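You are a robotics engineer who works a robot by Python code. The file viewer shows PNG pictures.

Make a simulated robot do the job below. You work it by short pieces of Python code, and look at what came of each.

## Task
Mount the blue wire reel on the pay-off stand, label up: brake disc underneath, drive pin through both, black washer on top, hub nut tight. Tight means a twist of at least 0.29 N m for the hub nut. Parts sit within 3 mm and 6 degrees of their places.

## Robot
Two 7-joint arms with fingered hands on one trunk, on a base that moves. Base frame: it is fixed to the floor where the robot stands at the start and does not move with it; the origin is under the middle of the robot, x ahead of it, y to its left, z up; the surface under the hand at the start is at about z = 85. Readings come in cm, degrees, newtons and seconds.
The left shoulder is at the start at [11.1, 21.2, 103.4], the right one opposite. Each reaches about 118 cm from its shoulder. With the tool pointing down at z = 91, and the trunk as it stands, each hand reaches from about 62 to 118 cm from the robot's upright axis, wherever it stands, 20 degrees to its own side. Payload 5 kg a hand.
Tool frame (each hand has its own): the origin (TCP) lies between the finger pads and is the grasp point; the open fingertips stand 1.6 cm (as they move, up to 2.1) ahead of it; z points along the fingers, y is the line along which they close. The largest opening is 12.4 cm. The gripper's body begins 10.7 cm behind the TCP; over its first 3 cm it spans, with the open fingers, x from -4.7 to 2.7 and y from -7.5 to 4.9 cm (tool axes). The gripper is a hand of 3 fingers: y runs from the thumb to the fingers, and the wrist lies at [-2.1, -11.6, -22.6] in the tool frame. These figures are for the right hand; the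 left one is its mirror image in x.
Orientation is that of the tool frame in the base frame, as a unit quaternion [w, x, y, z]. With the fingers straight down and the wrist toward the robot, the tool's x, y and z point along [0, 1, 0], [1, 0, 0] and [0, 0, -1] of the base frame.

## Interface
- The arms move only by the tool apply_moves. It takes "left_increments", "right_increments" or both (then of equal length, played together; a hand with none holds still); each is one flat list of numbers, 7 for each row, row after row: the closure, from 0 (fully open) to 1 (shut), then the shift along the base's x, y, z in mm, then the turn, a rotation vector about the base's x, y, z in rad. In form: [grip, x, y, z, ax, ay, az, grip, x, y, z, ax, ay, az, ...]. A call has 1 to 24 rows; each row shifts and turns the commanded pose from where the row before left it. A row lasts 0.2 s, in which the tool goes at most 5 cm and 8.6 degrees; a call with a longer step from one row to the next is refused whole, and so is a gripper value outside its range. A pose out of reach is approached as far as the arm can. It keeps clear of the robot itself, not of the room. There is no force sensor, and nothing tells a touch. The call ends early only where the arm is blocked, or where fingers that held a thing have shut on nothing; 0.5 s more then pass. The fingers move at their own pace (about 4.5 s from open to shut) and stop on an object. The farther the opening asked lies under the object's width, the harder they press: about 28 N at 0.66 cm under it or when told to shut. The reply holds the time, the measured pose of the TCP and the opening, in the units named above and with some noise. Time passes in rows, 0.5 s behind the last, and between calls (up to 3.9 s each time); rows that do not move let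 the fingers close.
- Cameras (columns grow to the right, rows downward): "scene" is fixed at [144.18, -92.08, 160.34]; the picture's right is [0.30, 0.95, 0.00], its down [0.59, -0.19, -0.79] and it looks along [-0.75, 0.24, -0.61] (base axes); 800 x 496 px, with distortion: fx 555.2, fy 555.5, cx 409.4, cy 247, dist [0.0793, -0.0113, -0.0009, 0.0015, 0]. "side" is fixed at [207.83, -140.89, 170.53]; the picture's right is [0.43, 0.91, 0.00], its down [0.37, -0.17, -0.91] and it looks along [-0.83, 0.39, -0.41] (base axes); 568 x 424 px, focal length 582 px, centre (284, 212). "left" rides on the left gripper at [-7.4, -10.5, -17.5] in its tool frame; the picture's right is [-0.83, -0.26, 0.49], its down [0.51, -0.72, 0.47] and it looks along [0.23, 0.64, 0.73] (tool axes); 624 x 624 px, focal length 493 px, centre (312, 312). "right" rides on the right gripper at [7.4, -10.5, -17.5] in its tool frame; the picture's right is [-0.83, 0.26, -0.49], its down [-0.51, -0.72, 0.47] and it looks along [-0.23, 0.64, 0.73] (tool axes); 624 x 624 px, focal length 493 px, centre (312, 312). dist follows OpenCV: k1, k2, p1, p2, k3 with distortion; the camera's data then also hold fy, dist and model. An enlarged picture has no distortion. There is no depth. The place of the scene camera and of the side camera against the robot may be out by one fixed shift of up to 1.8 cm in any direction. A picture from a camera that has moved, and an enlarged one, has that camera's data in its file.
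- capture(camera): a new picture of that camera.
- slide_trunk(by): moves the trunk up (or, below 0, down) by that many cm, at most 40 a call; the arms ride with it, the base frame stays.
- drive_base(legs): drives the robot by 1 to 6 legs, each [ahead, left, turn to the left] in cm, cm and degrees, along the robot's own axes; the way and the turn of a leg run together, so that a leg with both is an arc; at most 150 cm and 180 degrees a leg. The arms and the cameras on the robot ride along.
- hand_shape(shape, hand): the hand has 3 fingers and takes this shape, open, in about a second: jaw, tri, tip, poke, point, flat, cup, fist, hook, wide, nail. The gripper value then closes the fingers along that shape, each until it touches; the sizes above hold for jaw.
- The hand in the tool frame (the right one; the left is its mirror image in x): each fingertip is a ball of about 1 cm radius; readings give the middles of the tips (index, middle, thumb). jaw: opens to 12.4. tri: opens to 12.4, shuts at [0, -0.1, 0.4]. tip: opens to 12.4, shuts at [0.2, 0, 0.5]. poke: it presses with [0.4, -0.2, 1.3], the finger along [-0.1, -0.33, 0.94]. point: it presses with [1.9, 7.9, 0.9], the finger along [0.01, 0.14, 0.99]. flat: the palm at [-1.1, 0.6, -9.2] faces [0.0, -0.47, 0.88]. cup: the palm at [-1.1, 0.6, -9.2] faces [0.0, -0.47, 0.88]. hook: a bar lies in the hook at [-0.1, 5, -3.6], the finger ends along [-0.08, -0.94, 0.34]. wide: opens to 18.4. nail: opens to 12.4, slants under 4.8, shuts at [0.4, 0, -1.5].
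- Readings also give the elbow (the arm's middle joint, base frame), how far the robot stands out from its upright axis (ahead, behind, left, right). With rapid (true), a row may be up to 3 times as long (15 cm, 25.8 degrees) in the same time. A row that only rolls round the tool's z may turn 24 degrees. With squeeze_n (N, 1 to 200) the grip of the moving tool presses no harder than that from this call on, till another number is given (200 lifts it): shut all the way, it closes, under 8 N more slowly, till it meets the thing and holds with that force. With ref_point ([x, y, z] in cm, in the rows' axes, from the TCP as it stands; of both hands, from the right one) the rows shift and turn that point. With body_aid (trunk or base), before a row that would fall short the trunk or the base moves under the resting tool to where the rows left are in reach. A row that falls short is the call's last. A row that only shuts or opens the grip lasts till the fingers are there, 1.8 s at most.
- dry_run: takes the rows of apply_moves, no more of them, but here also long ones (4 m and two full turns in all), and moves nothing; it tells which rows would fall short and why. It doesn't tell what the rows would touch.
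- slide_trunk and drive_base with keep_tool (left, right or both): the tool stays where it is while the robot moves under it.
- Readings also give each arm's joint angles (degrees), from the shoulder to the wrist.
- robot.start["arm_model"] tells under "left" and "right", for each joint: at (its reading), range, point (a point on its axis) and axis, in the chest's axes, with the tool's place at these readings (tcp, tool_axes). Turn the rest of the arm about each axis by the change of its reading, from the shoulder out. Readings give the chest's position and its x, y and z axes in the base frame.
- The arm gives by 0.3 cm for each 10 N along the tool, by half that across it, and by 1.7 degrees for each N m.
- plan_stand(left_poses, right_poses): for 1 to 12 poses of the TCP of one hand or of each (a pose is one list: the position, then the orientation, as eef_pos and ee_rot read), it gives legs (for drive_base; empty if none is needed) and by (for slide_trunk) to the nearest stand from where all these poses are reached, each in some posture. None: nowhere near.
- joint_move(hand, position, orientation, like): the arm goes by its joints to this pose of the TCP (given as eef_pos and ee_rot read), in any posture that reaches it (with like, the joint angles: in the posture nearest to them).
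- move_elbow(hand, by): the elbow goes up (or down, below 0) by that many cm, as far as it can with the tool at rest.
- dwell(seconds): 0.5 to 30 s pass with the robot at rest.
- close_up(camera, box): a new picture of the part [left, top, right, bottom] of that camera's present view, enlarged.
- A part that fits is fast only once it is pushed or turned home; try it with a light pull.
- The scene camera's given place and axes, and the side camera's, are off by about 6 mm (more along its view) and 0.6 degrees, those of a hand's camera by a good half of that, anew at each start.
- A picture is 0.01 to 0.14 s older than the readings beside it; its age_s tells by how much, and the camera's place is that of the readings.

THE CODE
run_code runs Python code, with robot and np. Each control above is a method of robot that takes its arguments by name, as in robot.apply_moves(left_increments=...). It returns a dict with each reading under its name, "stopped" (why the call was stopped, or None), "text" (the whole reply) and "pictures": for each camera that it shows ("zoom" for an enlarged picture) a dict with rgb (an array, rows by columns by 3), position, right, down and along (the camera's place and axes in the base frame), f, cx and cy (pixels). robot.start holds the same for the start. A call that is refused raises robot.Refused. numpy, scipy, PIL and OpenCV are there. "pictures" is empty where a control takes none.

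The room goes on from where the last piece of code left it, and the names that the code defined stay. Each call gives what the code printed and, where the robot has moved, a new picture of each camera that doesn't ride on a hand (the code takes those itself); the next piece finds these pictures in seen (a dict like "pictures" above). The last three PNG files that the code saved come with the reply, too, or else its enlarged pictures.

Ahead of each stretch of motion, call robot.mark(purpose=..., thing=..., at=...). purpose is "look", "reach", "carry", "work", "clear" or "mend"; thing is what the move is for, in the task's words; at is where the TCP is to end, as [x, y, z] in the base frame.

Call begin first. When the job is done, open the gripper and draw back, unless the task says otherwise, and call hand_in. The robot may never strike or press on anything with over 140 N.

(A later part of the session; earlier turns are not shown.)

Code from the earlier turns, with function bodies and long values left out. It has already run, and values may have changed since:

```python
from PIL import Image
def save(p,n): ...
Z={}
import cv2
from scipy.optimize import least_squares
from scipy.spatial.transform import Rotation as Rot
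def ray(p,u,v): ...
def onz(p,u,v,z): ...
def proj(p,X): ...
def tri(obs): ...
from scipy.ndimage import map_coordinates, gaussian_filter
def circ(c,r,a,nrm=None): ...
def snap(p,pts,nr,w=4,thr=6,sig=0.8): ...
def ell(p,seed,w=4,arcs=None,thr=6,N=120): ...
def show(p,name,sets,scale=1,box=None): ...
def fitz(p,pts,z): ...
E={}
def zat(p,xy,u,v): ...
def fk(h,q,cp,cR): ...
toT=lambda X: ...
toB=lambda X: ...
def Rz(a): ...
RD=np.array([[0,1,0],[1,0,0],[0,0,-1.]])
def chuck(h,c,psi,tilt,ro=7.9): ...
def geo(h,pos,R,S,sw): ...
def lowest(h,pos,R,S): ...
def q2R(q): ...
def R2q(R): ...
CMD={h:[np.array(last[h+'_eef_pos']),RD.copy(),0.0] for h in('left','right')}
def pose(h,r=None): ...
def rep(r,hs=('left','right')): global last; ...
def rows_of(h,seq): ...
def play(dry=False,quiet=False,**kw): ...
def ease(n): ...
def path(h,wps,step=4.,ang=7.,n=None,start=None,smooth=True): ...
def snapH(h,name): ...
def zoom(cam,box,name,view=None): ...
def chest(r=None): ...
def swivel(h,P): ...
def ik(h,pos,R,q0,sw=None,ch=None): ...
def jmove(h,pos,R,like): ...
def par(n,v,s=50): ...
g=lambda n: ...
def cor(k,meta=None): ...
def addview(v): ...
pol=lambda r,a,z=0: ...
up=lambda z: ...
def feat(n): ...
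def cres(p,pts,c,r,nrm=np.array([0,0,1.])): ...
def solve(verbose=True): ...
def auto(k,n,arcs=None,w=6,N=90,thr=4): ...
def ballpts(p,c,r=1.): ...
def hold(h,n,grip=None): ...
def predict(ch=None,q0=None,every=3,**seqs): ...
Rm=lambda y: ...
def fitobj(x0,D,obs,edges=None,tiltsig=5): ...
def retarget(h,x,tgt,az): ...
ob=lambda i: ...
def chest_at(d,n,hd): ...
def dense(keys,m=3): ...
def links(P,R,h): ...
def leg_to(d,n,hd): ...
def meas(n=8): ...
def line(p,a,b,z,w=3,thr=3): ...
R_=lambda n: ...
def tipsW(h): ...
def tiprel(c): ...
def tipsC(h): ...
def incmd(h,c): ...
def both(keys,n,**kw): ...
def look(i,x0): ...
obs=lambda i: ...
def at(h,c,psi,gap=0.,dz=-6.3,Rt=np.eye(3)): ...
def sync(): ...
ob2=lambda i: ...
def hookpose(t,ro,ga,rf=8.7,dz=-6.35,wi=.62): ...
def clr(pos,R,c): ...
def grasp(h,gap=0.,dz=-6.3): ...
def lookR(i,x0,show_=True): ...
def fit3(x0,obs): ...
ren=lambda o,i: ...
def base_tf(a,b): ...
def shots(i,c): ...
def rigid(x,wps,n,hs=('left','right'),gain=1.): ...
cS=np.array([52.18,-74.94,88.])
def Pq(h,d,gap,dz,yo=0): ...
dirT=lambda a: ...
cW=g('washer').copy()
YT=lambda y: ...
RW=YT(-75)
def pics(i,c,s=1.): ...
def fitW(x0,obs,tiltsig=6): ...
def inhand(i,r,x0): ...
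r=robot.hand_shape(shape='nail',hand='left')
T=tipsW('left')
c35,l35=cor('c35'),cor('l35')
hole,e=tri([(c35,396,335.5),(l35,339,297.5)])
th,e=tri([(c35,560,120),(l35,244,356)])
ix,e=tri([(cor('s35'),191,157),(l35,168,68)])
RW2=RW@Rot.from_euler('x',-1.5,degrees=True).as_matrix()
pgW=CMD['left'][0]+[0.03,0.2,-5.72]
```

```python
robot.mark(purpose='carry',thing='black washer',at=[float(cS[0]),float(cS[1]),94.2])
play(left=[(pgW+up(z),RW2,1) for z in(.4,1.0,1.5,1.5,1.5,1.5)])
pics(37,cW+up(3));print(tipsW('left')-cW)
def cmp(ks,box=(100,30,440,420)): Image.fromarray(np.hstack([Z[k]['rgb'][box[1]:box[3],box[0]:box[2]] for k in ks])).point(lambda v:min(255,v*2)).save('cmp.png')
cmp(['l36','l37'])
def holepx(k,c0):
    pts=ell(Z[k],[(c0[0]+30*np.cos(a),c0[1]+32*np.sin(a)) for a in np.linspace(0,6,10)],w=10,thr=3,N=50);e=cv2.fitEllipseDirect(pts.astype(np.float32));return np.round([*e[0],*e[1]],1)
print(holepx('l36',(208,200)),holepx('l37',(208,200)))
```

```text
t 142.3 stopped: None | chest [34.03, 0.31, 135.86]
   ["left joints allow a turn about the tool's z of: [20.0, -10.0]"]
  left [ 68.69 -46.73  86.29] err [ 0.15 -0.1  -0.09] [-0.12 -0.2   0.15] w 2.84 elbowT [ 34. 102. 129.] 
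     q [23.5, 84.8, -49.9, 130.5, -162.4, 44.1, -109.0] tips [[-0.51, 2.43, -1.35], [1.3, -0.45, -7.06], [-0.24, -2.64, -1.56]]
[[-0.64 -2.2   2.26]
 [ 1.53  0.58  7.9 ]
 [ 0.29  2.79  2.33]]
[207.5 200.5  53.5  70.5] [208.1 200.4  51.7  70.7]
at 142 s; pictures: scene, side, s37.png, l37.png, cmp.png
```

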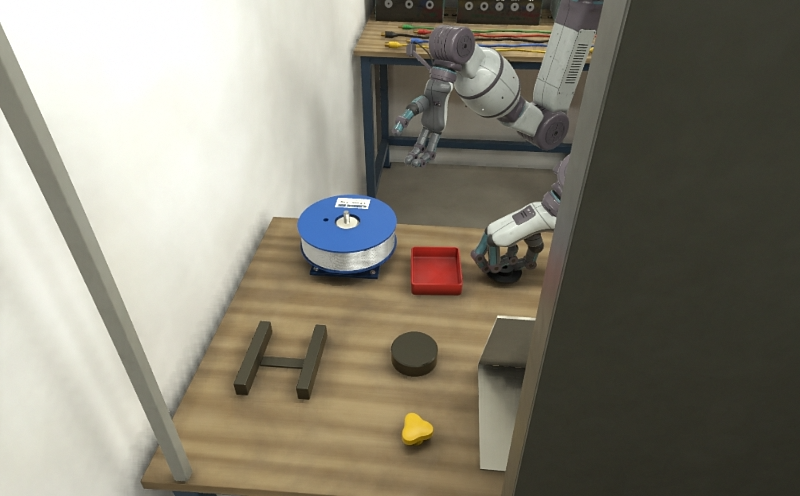

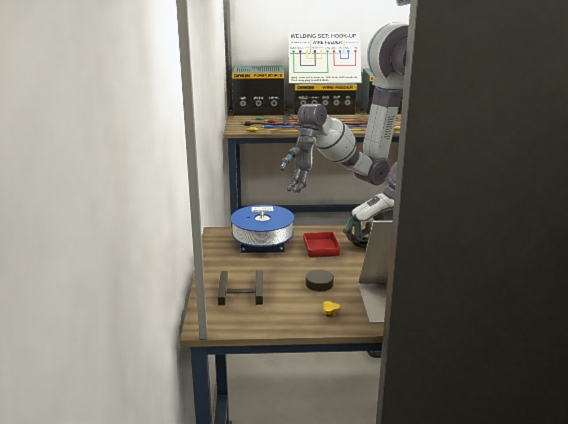

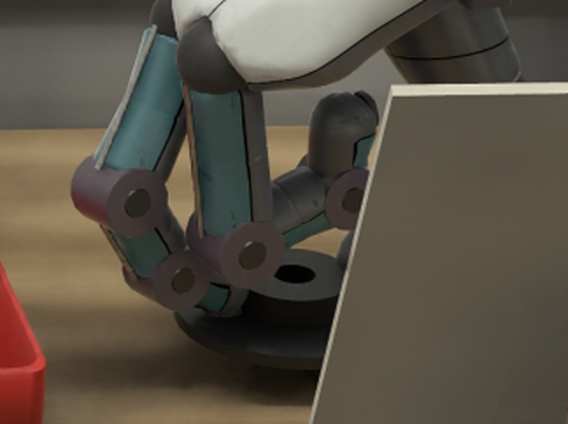

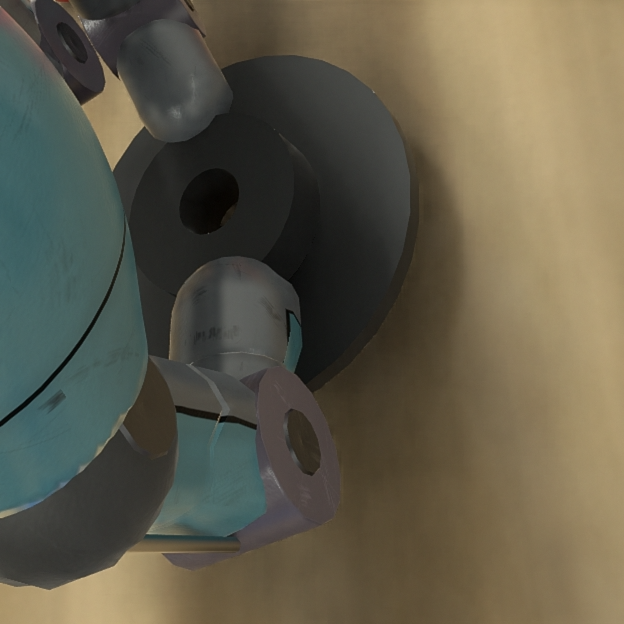

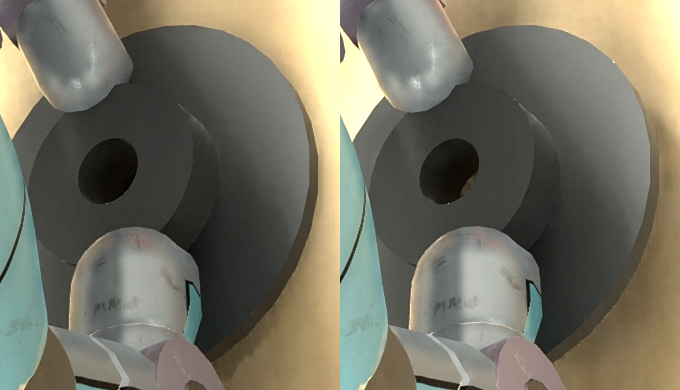

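```python
pS=np.r_[cS[:2]+[.15,.07],97.15];p0=CMD['left'][0]
seq=path('left',[(p0+[-.5,-1,4],RW2,1),(np.r_[p0[:2]+(pS-p0)[:2]*.33,98],RW2,1),(np.r_[p0[:2]+(pS-p0)[:2]*.93,98],RW2,1),(pS,RW2,1)],step=3.2)
predict(left=seq,right=hold('right',len(seq)),every=5)
if play(dry=True,left=seq): play(left=seq)
pics(38,np.r_[cS[:2],97.5])
print(holepx('l38',(208,200)))
ow=lambda i:[(f'c{i}','bot',[(15,130)]),(f's{i}','bot',[(15,140)]),(f's{i}','hole',None),(f'c{i}','hole',[(0,180)]),(f's{i}','top',[(340,10)])]
xw=fitW([*cS[:2],97.7,0,0],ow(38));save(Z['l38'],'l38.png')
```

```text
0  l e0.0 q[25, 86, -49, 132, -160, 45, -110] sw106 el[34, 102, 130] wall50 tab10 sign21 r e0.0 q[18, -1, -16, 129, 14, -107, 172] sw1 el[-47, 69, 88] wall31 tab99 sign64 arms 34
5  l e0.0 q[40, 75, -44, 130, -141, 61, -126] sw85 el[34, 96, 123] wall40 tab20 sign18 r e0.0 q[18, -1, -16, 129, 14, -107, 172] sw1 el[-47, 69, 88] wall31 tab99 sign64 arms 28
10  l e0.0 q[61, 57, -57, 113, -139, 68, -131] sw75 el[32, 81, 118] wall25 tab20 sign17 r e0.0 q[18, -1, -16, 129, 14, -107, 172] sw1 el[-47, 69, 88] wall31 tab99 sign64 arms 23
13  l e0.0 q[66, 50, -60, 104, -140, 68, -133] sw72 el[30, 75, 117] wall18 tab19 sign18 r e0.0 q[18, -1, -16, 129, 14, -107, 172] sw1 el[-47, 69, 88] wall31 tab99 sign64 arms 23
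every row is in reach
left fingertips at the last pose, as now bent (base frame): [[51.5, -77.2, 98.6], [53.7, -74.5, 104.2], [52.4, -72.3, 98.7]]
t 145.7 stopped: None | chest [34.03, 0.33, 135.86]
   ["left joints allow a turn about the tool's z of: [30.0, -320.0]"]
  left [ 52.47 -75.11  97.  ] err [ 0.14 -0.24 -0.15] [-0.11  0.02  0.15] w 2.84 elbowT [ 28.  75. 112.] 
     q [57.9, 46.0, -48.8, 103.8, -142.7, 71.8, -138.7] tips [[-0.51, 2.43, -1.35], [1.3, -0.45, -7.06], [-0.24, -2.64, -1.56]]
[208.  199.7  50.9  70.2]
fitW [ 52.12 -75.02  97.63  -0.3    0.27] 0.13
at 146 s; pictures: scene, side, o_c38.png, o_s38.png, l38.png
```

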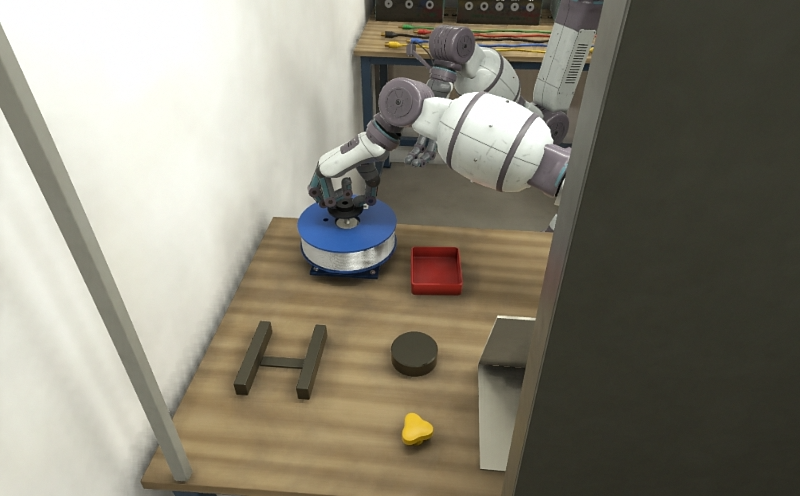

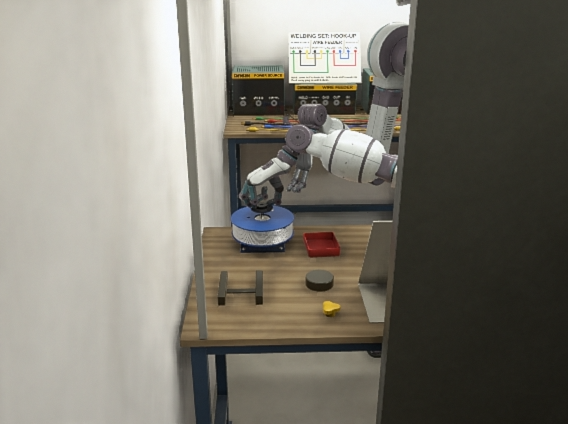

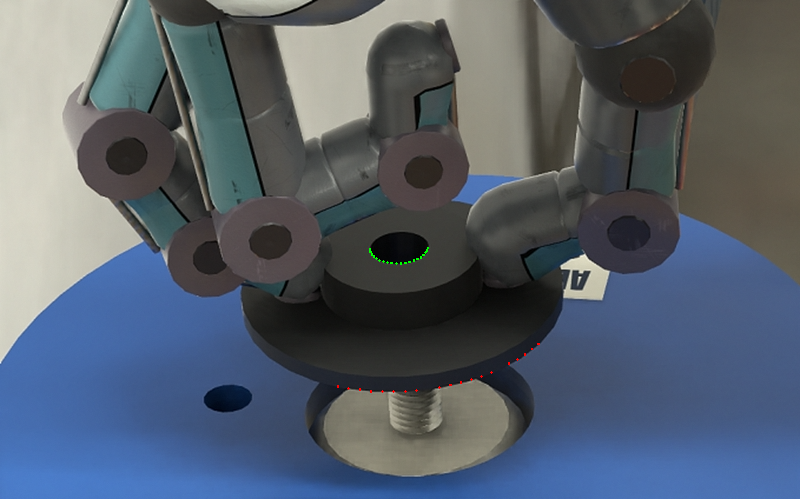

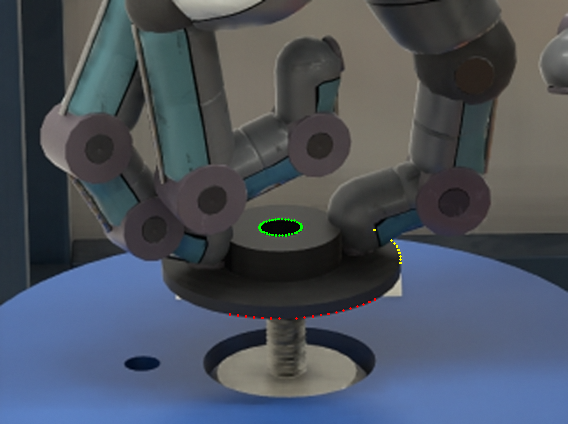

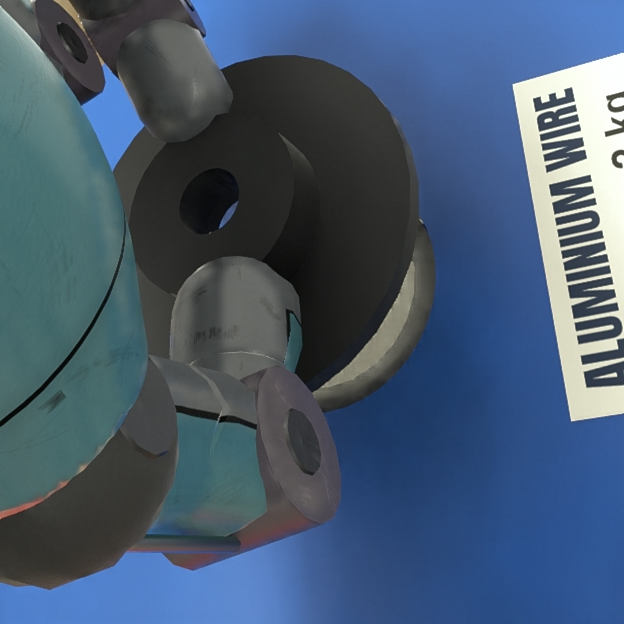

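```python
a=tri([(cor('stand'),379,65.5),(cor('sstand'),259.5,47.5)]);b=tri([(cor('c9'),377.5,69),(cor('s9'),277.5,82.5)]);print(a,b)
def fixed_circle(items,x0):
    r=least_squares(lambda x:np.concatenate([cres(cor(k),E[k,n],x[:3],x[3])/(Z[k]['f']/555) for k,n in items]),x0,loss='soft_l1',f_scale=.2);return r.x
pc=fixed_circle([('stand','plat_top'),('sstand','plat_top')],[*cS,5.2]);print(pc)
AX=(a[0][:2]+b[0][:2])/4+pc[:2]/2;print(AX)
d=np.r_[AX-xw[:2],0];p0=CMD['left'][0]
play(left=path('left',[(p0+d-up(.35),RW2,1),(p0+d-up(1.3),RW2,1)],n=6,smooth=False))
pics(39,np.r_[cS[:2],96.5]);print(holepx('l39',(208,200)))
xw=fitW([*AX,96.35,0,0],ow(39));save(Z['l39'],'l39.png')
```

```text
(array([ 52.16, -74.91,  96.5 ]), [0.02, 0.02]) (array([ 52.12, -74.89,  96.46]), [0.0, 0.0])
[ 52.17 -74.95  88.01   5.21]
[ 52.16 -74.93]
t 147.0 stopped: None | chest [34.03, 0.31, 135.86]
   ["left joints allow a turn about the tool's z of: [30.0, -70.0]"]
  left [ 52.4  -74.8   95.89] err [ 0.03 -0.03  0.04] [-0.11 -0.09  0.15] w 2.8 elbowT [ 28.  75. 112.] 
     q [57.0, 46.0, -49.2, 103.6, -143.6, 70.7, -138.3] tips [[-0.51, 2.43, -1.35], [1.27, -0.22, -7.18], [-0.27, -2.56, -1.66]]
[207.1 202.1  55.4  68.4]
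fitW [ 52.17 -74.84  96.32  -1.48  -1.34] 0.11
at 147 s; pictures: scene, side, o_c39.png, o_s39.png, l39.png
```

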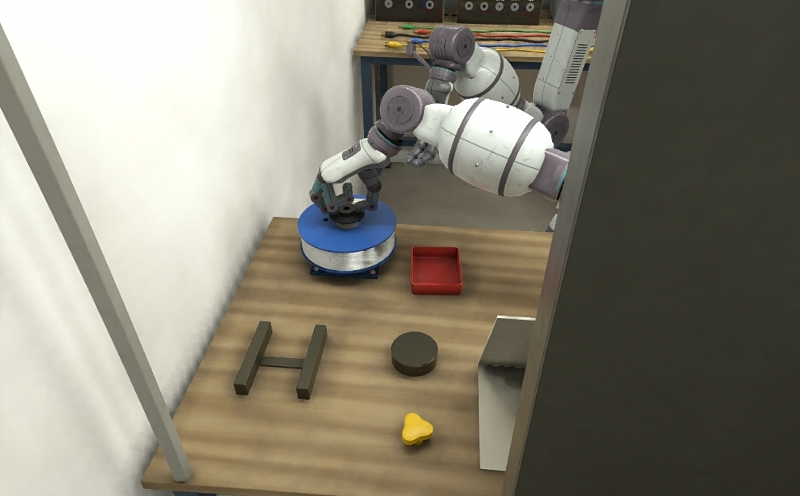

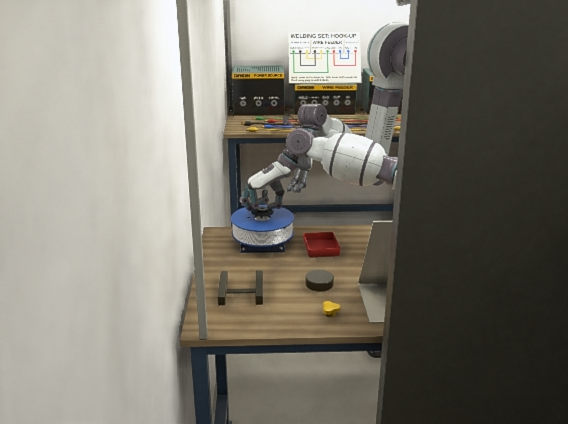

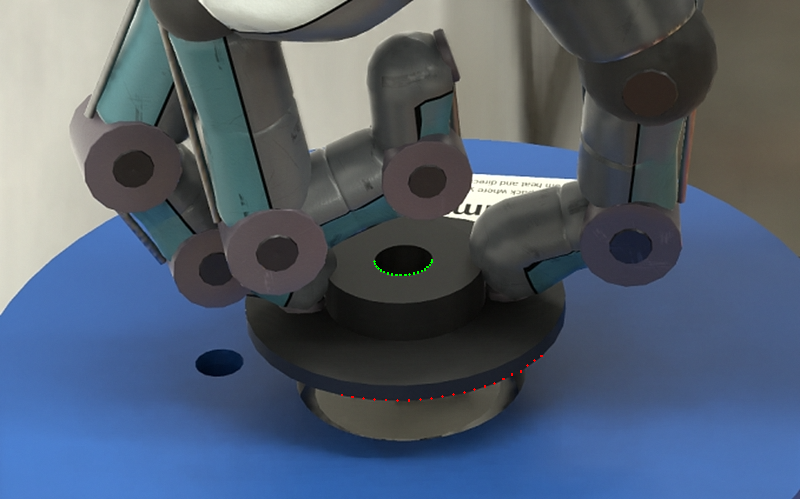

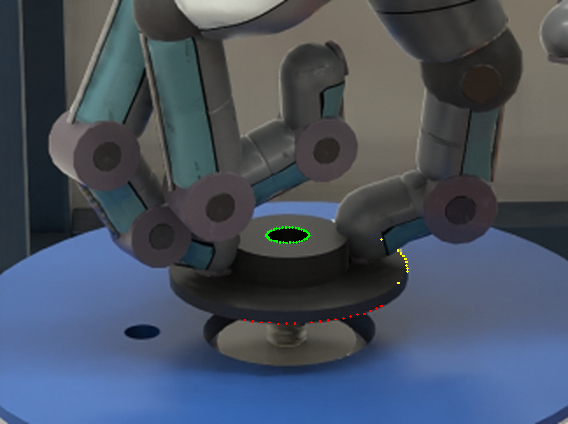

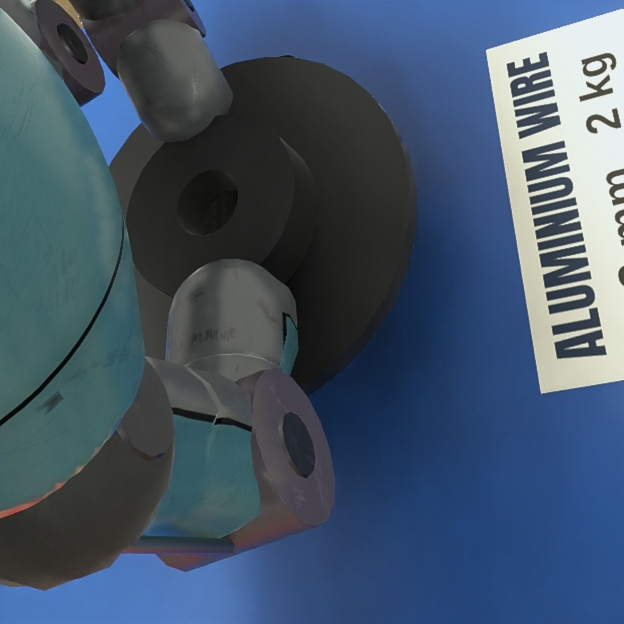

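```python
p0=CMD['left'][0]
play(left=path('left',[(p0+[0.02,-.07,-1.75],RW2,1)],n=6,smooth=False))
pics(40,np.r_[cS[:2],95.5]);xw=fitW([*AX,94.62,0,0],[o for o in ow(40) if o[1]!='hole'])
zoom('side',[311,294,351,324],'snut');save(Z['r3nut'],'r3nut.png');save(Z['c40'],'c40.png')
```

```text
t 148.5 stopped: None | chest [34.02, 0.32, 135.87]
   ["left joints allow a turn about the tool's z of: [30.0, -320.0]"]
  left [ 52.39 -74.79  94.12] err [0.   0.05 0.02] [-0.11  0.02  0.15] w 2.83 elbowT [ 28.  76. 111.] 
     q [56.1, 45.8, -49.8, 102.7, -144.5, 69.1, -138.1] tips [[-0.44, 2.46, -1.39], [1.27, -0.22, -7.18], [-0.27, -2.56, -1.66]]
fitW [ 52.17 -74.87  94.57  -0.13  -1.13] 0.13
at 149 s; pictures: scene, side, snut.png, r3nut.png, c40.png
```

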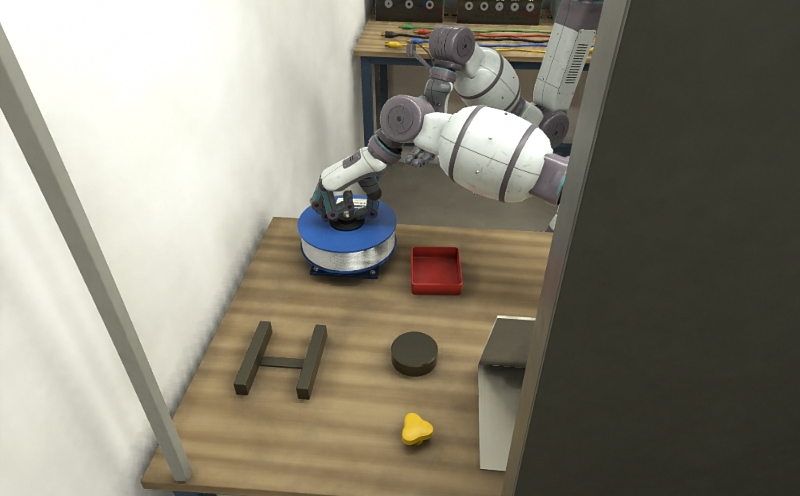

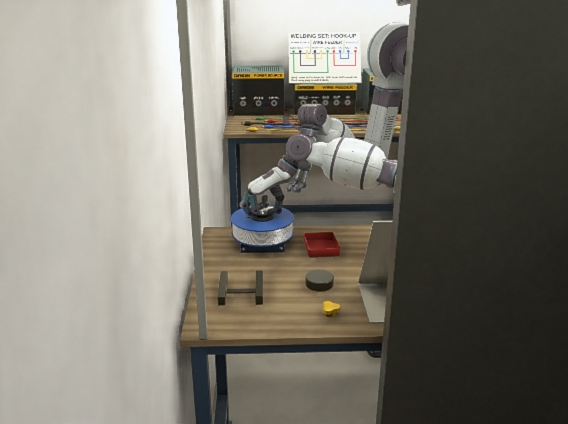

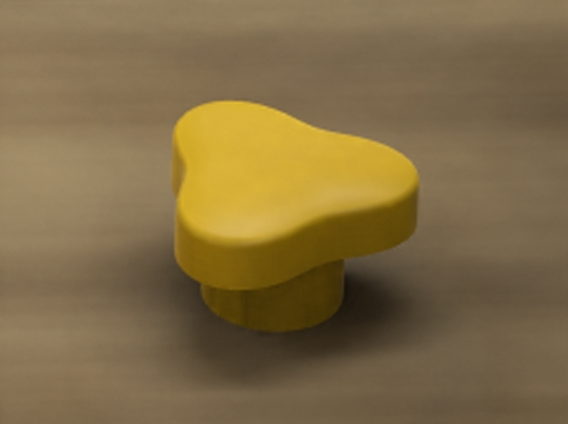

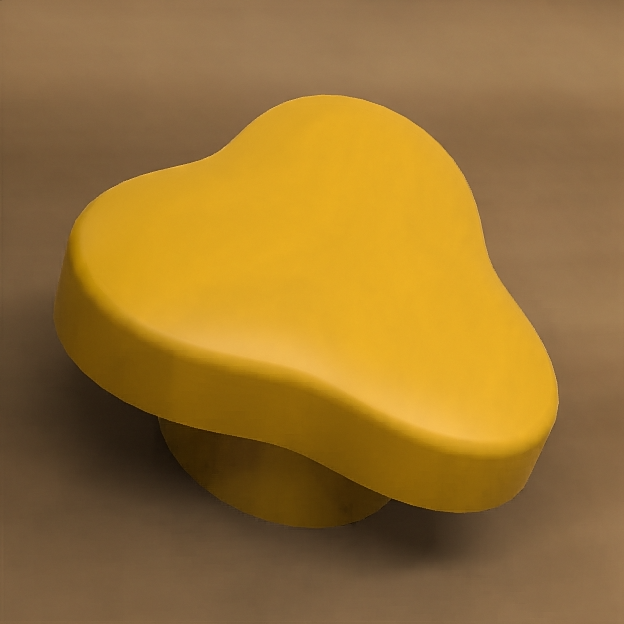

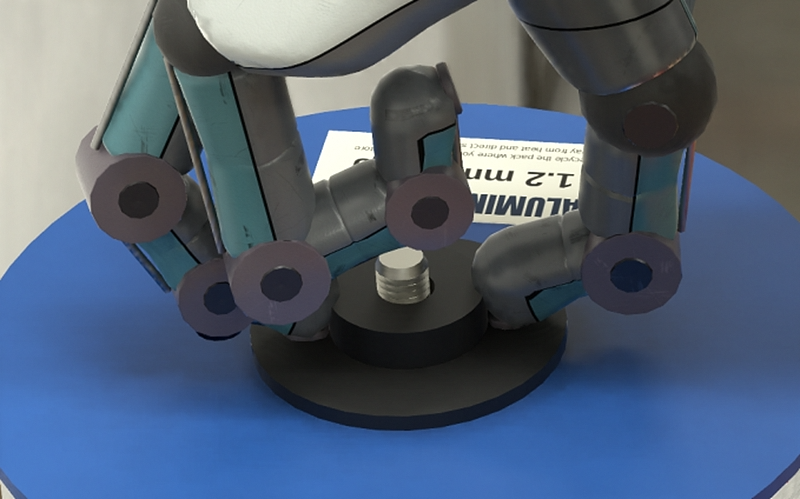

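```python
def ymask(p):
    im=gaussian_filter(p['rgb'].astype(float),(1,1,0));r,g_,b=im[...,0],im[...,1],im[...,2]
    m=((b/(r+1)<.30)&(r>38)&(g_/(r+1)>.6)).astype(np.uint8)
    m=cv2.morphologyEx(m,cv2.MORPH_OPEN,np.ones((5,5),np.uint8));cs=cv2.findContours(m,cv2.RETR_EXTERNAL,cv2.CHAIN_APPROX_NONE)[0]
    return np.vstack([c[:,0] for c in cs if cv2.contourArea(c)>400]).astype(float)
def nutres(p,pts,x,S):
    """x: top centre xyz, lobe azimuth, tx, ty"""
    Rt=Rot.from_rotvec(np.radians([x[4],x[5],0])).as_matrix()
    d=(np.outer((pts[:,0]-p['cx'])/p['f'],p['right'])+np.outer((pts[:,1]-p['cy'])/p['f'],p['down'])+p['along'])@Rt;o=(p['position']-x[:3])@Rt
    def at_(zs): t=(zs[None]-o[2])/d[:,2:3];return o[0]+t*d[:,0:1],o[1]+t*d[:,1:2]
    zs=np.linspace(0,-S[3],14);X,Y=at_(zs);th=np.arctan2(Y,X)-np.radians(x[3]);rr=S[0]+S[1]*np.cos(3*th)+S[2]*np.cos(6*th)-np.r_[.08,np.zeros(13)]
    a=(np.hypot(X,Y)-rr).min(1);X,Y=at_(np.linspace(-S[3],-S[5],14));return np.minimum(a,(np.hypot(X,Y)-S[4]).min(1))
ks=['nut','snut','r3nut'];PTS={k:ymask(Z[k])[::8] for k in ks};C={k:cor(k) for k in ks}
r=least_squares(lambda v:np.concatenate([nutres(C[k],PTS[k],np.r_[v[:4],0,0],v[4:]) for k in ks]),[97.6,-75.8,88.3,-35,2.4,.4,0,1.4,1.4,3.2],loss='soft_l1',f_scale=.03)
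xN=np.r_[r.x[:4],0,0];SN_=r.x[4:];print(xN,SN_,np.median(np.abs(r.fun)),toT(xN[:3]))
def nutline(x):
    a=np.linspace(0,6.283,90);th=a-np.radians(x[3]);rr=SN_[0]+SN_[1]*np.cos(3*th)+SN_[2]*np.cos(6*th);Rt=Rot.from_rotvec(np.radians([x[4],x[5],0])).as_matrix()
    return np.vstack([np.c_[rr*np.cos(a),rr*np.sin(a),0*a],circ([0,0,-SN_[5]],SN_[4],a[::2])])@Rt.T+x[:3]
for k in ks: show(Z[k],'o_'+k+'.png',[PTS[k],proj(C[k],nutline(xN))])
```

```text
[ 97.83 -75.55  87.69 -57.11   0.     0.  ] [2.11 0.45 0.01 1.07 1.3  2.62] 0.011430190719525335 [55.82 38.78 87.69]
at 149 s; pictures: o_nut.png, o_snut.png, o_r3nut.png
```

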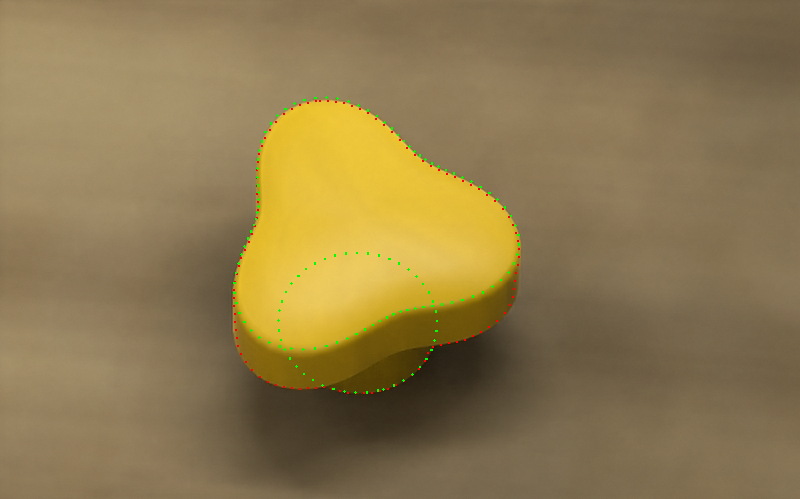

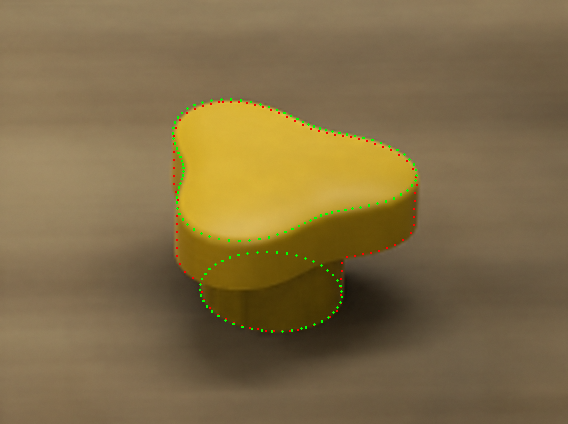

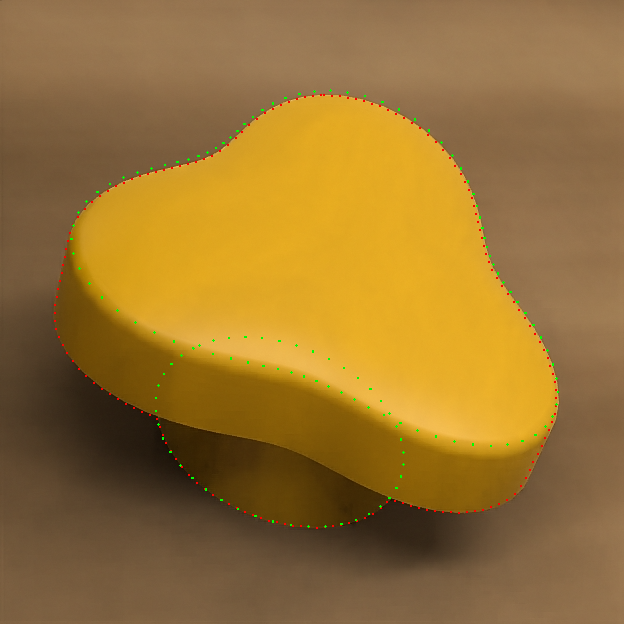

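```python
p0=CMD['left'][0]
robot.mark(purpose='clear',thing='black washer',at=[float(p0[0])+3,float(p0[1]),102])
play(left=hold('left',1,.635)+path('left',[(p0+up(3.5),RW2,.635),(p0+[4,0,8],YT(-68),.635)],start=[p0,RW2,.635],step=2.2))
RN=Rz(-31-22.6)@Rot.from_euler('x',11,degrees=True).as_matrix()@RD
pN=np.r_[xN[:2],87.05]-RN@[0,-0.12,.48]
robot.mark(purpose='reach',thing='hub nut',at=[float(v) for v in pN])
r=robot.hand_shape(shape='tri',hand='left');last=r
seq=path('left',[(pN+[-4,-1,10],RN,.45),(pN+up(3.6),RN,.5)],step=4)
predict(left=seq+[(pN,RN,.5)],every=3)
for s in (seq[-5],seq[-3],seq[-1],(pN,RN)):
    o=[]
    for v,rad in(((2.13,-11.58,-22.55),5.6),((2.1,-8.3,-18.1),3.8),((2,-5,-13),3.2)):
        T=toT(s[0]+s[1]@np.array(v));o.append(min(np.linalg.norm([T[0]-41-14.9*t,min(T[1]-48.1,0),T[2]-85-26.6*t]) for t in np.linspace(0,1,40))-rad)
    print(np.round(o,1))
if play(dry=True,left=seq): play(left=seq)
pics(41,xN[:3]+up(1.5));print(tipsW('left')-xN[:3])
```

```text
t 151.4 stopped: None | chest [34.1, 0.45, 135.98]
   ["left joints allow a turn about the tool's z of: [30.0, -310.0]"]
  left [ 56.42 -74.97 102.06] err [ 0.03 -0.13 -0.04] [-0.34  0.12  0.14] w 4.56 elbowT [ 29.  76. 114.] 
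     q [59.9, 48.5, -46.0, 105.4, -140.5, 78.3, -134.8] tips [[-0.32, 3.26, -1.56], [1.23, -0.42, -5.71], [-0.36, -3.27, -1.74]]
0  l e0.0 q[59, 49, -45, 105, -140, 79, -135] sw64 el[30, 77, 115] wall20 tab23 sign18
3  l e0.0 q[57, 54, -42, 101, -143, 80, -133] sw66 el[31, 80, 116] wall24 tab23 sign17
6  l e0.0 q[55, 58, -41, 94, -145, 80, -130] sw69 el[32, 83, 117] wall28 tab21 sign17
9  l e0.0 q[56, 60, -41, 84, -147, 79, -129] sw71 el[33, 84, 118] wall31 tab19 sign10
12  l e0.0 q[53, 60, -42, 77, -148, 70, -129] sw75 el[33, 85, 117] wall34 tab13 sign5
13  l e0.0 q[52, 59, -44, 75, -149, 67, -128] sw76 el[32, 85, 116] wall34 tab10 sign4
[16.5 14.6 11.9]
[10.6  8.8  6.8]
[6.4 4.8 4.1]
[4.8 3.7 4.3]
every row is in reach
left fingertips at the last pose, as now bent (base frame): [[101.3, -82.3, 90.5], [103.1, -80.8, 90.9], [93.6, -69.9, 90.9]]
t 155.8 stopped: None | chest [34.09, 0.43, 136.0]
   ["left joints allow a turn about the tool's z of: [30.0, -100.0]"]
  left [ 98.14 -75.7   90.92] err [ 0.31  0.   -0.2 ] [-0.31 -0.09 -0.14] w 6.29 elbowT [ 33.  85. 118.] 
     q [53.5, 60.9, -43.7, 76.9, -147.0, 69.3, -128.6] tips [[-1.21, 4.2, 0.44], [1.21, 4.11, 0.42], [-0.08, -4.25, 0.35]]
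[[ 1.9  -4.19  2.6 ]
 [ 3.76 -2.71  3.07]
 [-2.21  3.27  2.85]]
at 156 s; pictures: scene, side, c41.png, s41.png, l41.png
```

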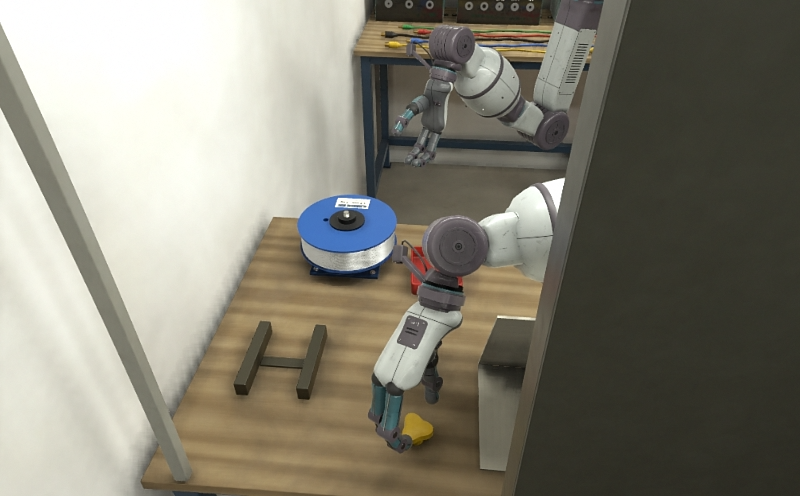

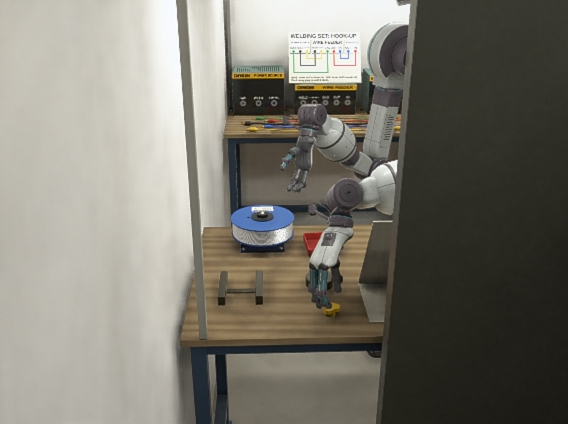

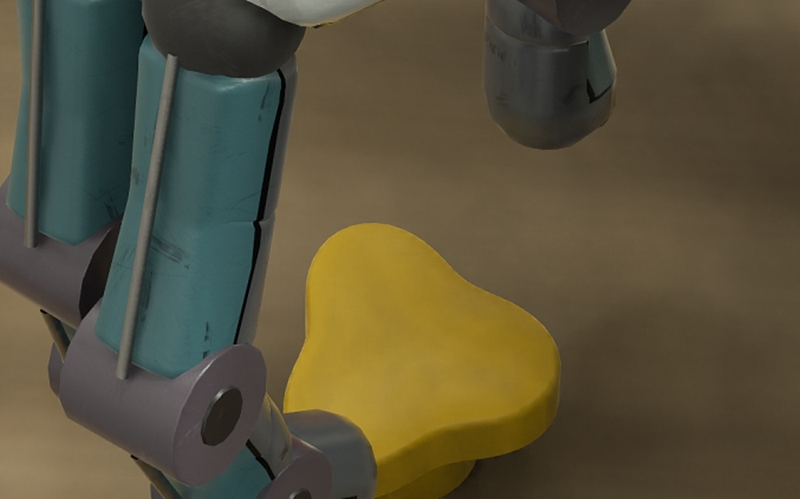

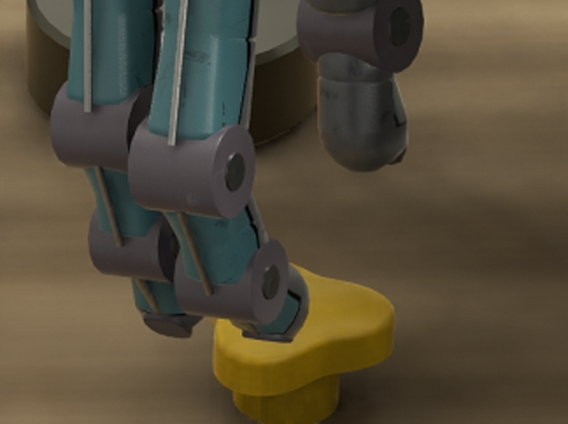

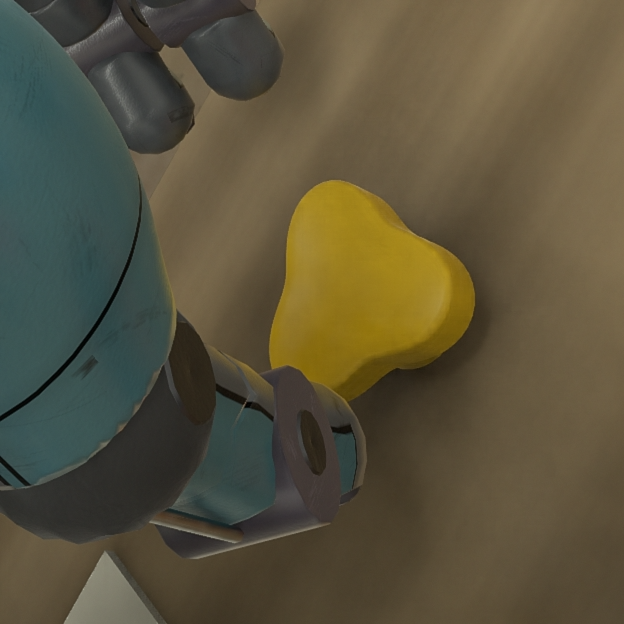

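```python
th,e=tri([(cor('c41'),550,85),(cor('s41'),363,127)]);dv=th-tipsC('left')[2];print(th,e,dv,th-tipsW('left')[2])
dv=np.clip(.5*dv+.5*(pose('left')[0]-CMD['left'][0]),-.3,.3)
play(left=path('left',[(pN-dv,RN,.54)],step=1.4),quiet=True)
play(left=hold('left',2,1.0),squeeze_n=14)
pics(42,xN[:3]);print(tipsW('left')-xN[:3])
```

```text
[ 95.84 -72.38  90.88] [0.03, 0.03] [ 0.54 -0.1   0.12] [ 0.22 -0.1   0.34]
t 158.8 stopped: None | chest [34.08, 0.42, 135.99]
   ["left joints allow a turn about the tool's z of: [30.0, -100.0]"]
  left [ 97.58 -75.95  87.55] err [ 0.05 -0.3  -0.01] [-0.31 -0.09 -0.14] w 3.71 elbowT [ 32.  85. 117.] 
     q [52.3, 59.2, -44.8, 74.8, -148.6, 66.8, -127.1] tips [[-1.22, 2.67, 0.52], [1.23, 2.93, 0.43], [0.0, -3.04, 0.44]]
[[ 0.44 -3.21 -0.86]
 [ 2.52 -2.   -0.31]
 [-1.98  2.1  -0.58]]
at 159 s; pictures: scene, side, c42.png, s42.png, l42.png
```

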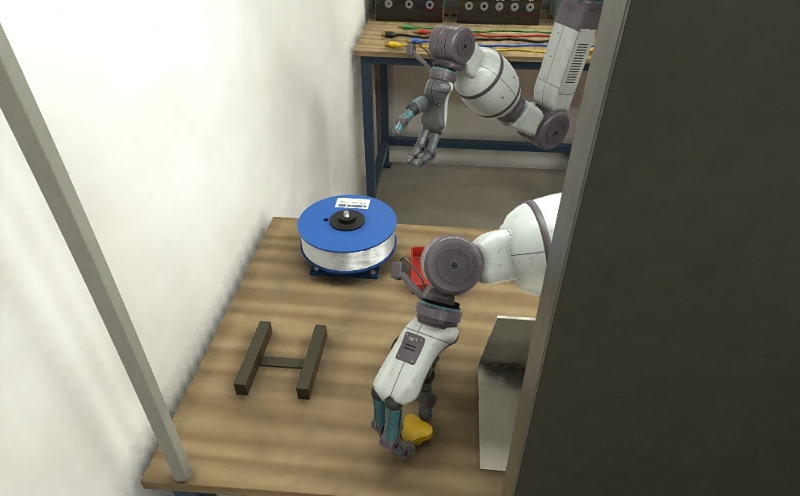

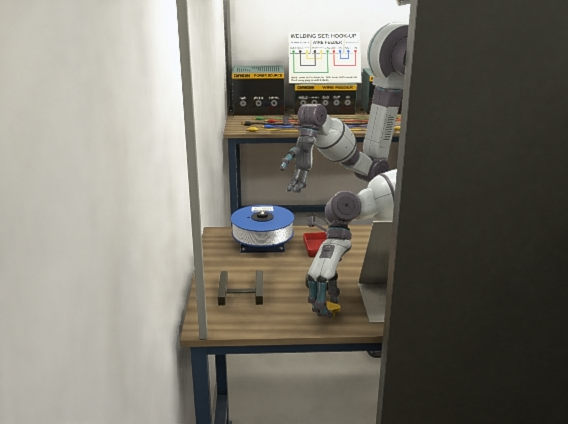

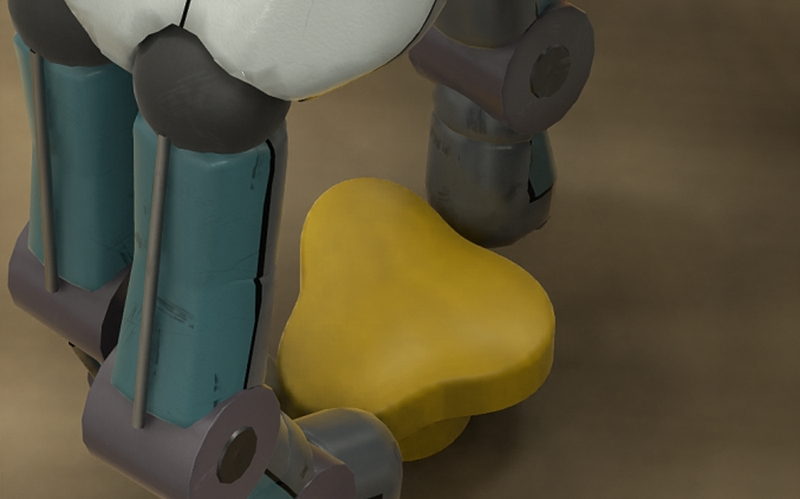

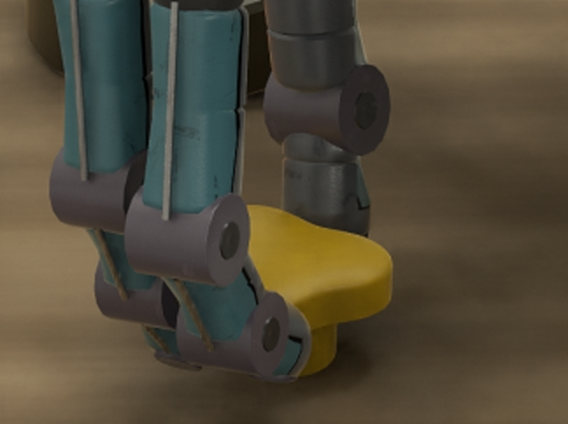

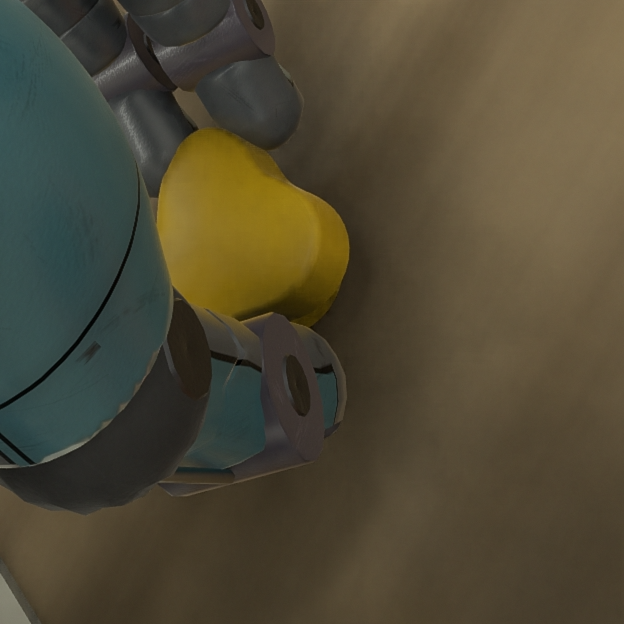

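```python
pg=CMD['left'][0].copy()
robot.mark(purpose='carry',thing='hub nut',at=[float(AX[0]),float(AX[1]),98.8])
play(left=[(pg+up(z),RN,1) for z in(.4,1.0,1.6,1.8,1.8)])
pics(43,xN[:3]+up(1.8));cmp(['l42','l43'])
def ycen(k):
    im=Z[k]['rgb'].astype(float);m=(im[...,2]/(im[...,0]+1)<.3)&(im[...,0]>38);v,u=np.nonzero(m);return np.round([u.mean(),v.mean(),m.sum()],1)
print(ycen('l42'),ycen('l43'))
```

```text
t 160.1 stopped: None | chest [34.08, 0.41, 135.98]
   ["left joints allow a turn about the tool's z of: [30.0, -100.0]"]
  left [ 97.61 -75.66  89.17] err [ 0.08 -0.01 -0.19] [-0.31 -0.09 -0.14] w 3.71 elbowT [ 32.  85. 117.] 
     q [52.3, 59.7, -43.3, 76.1, -148.3, 68.5, -128.0] tips [[-1.22, 2.67, 0.52], [1.23, 2.93, 0.43], [0.0, -3.04, 0.44]]
[  255.1   234.7 24221. ] [  253.8   234.1 24360. ]
at 160 s; pictures: scene, side, s43.png, l43.png, cmp.png
```

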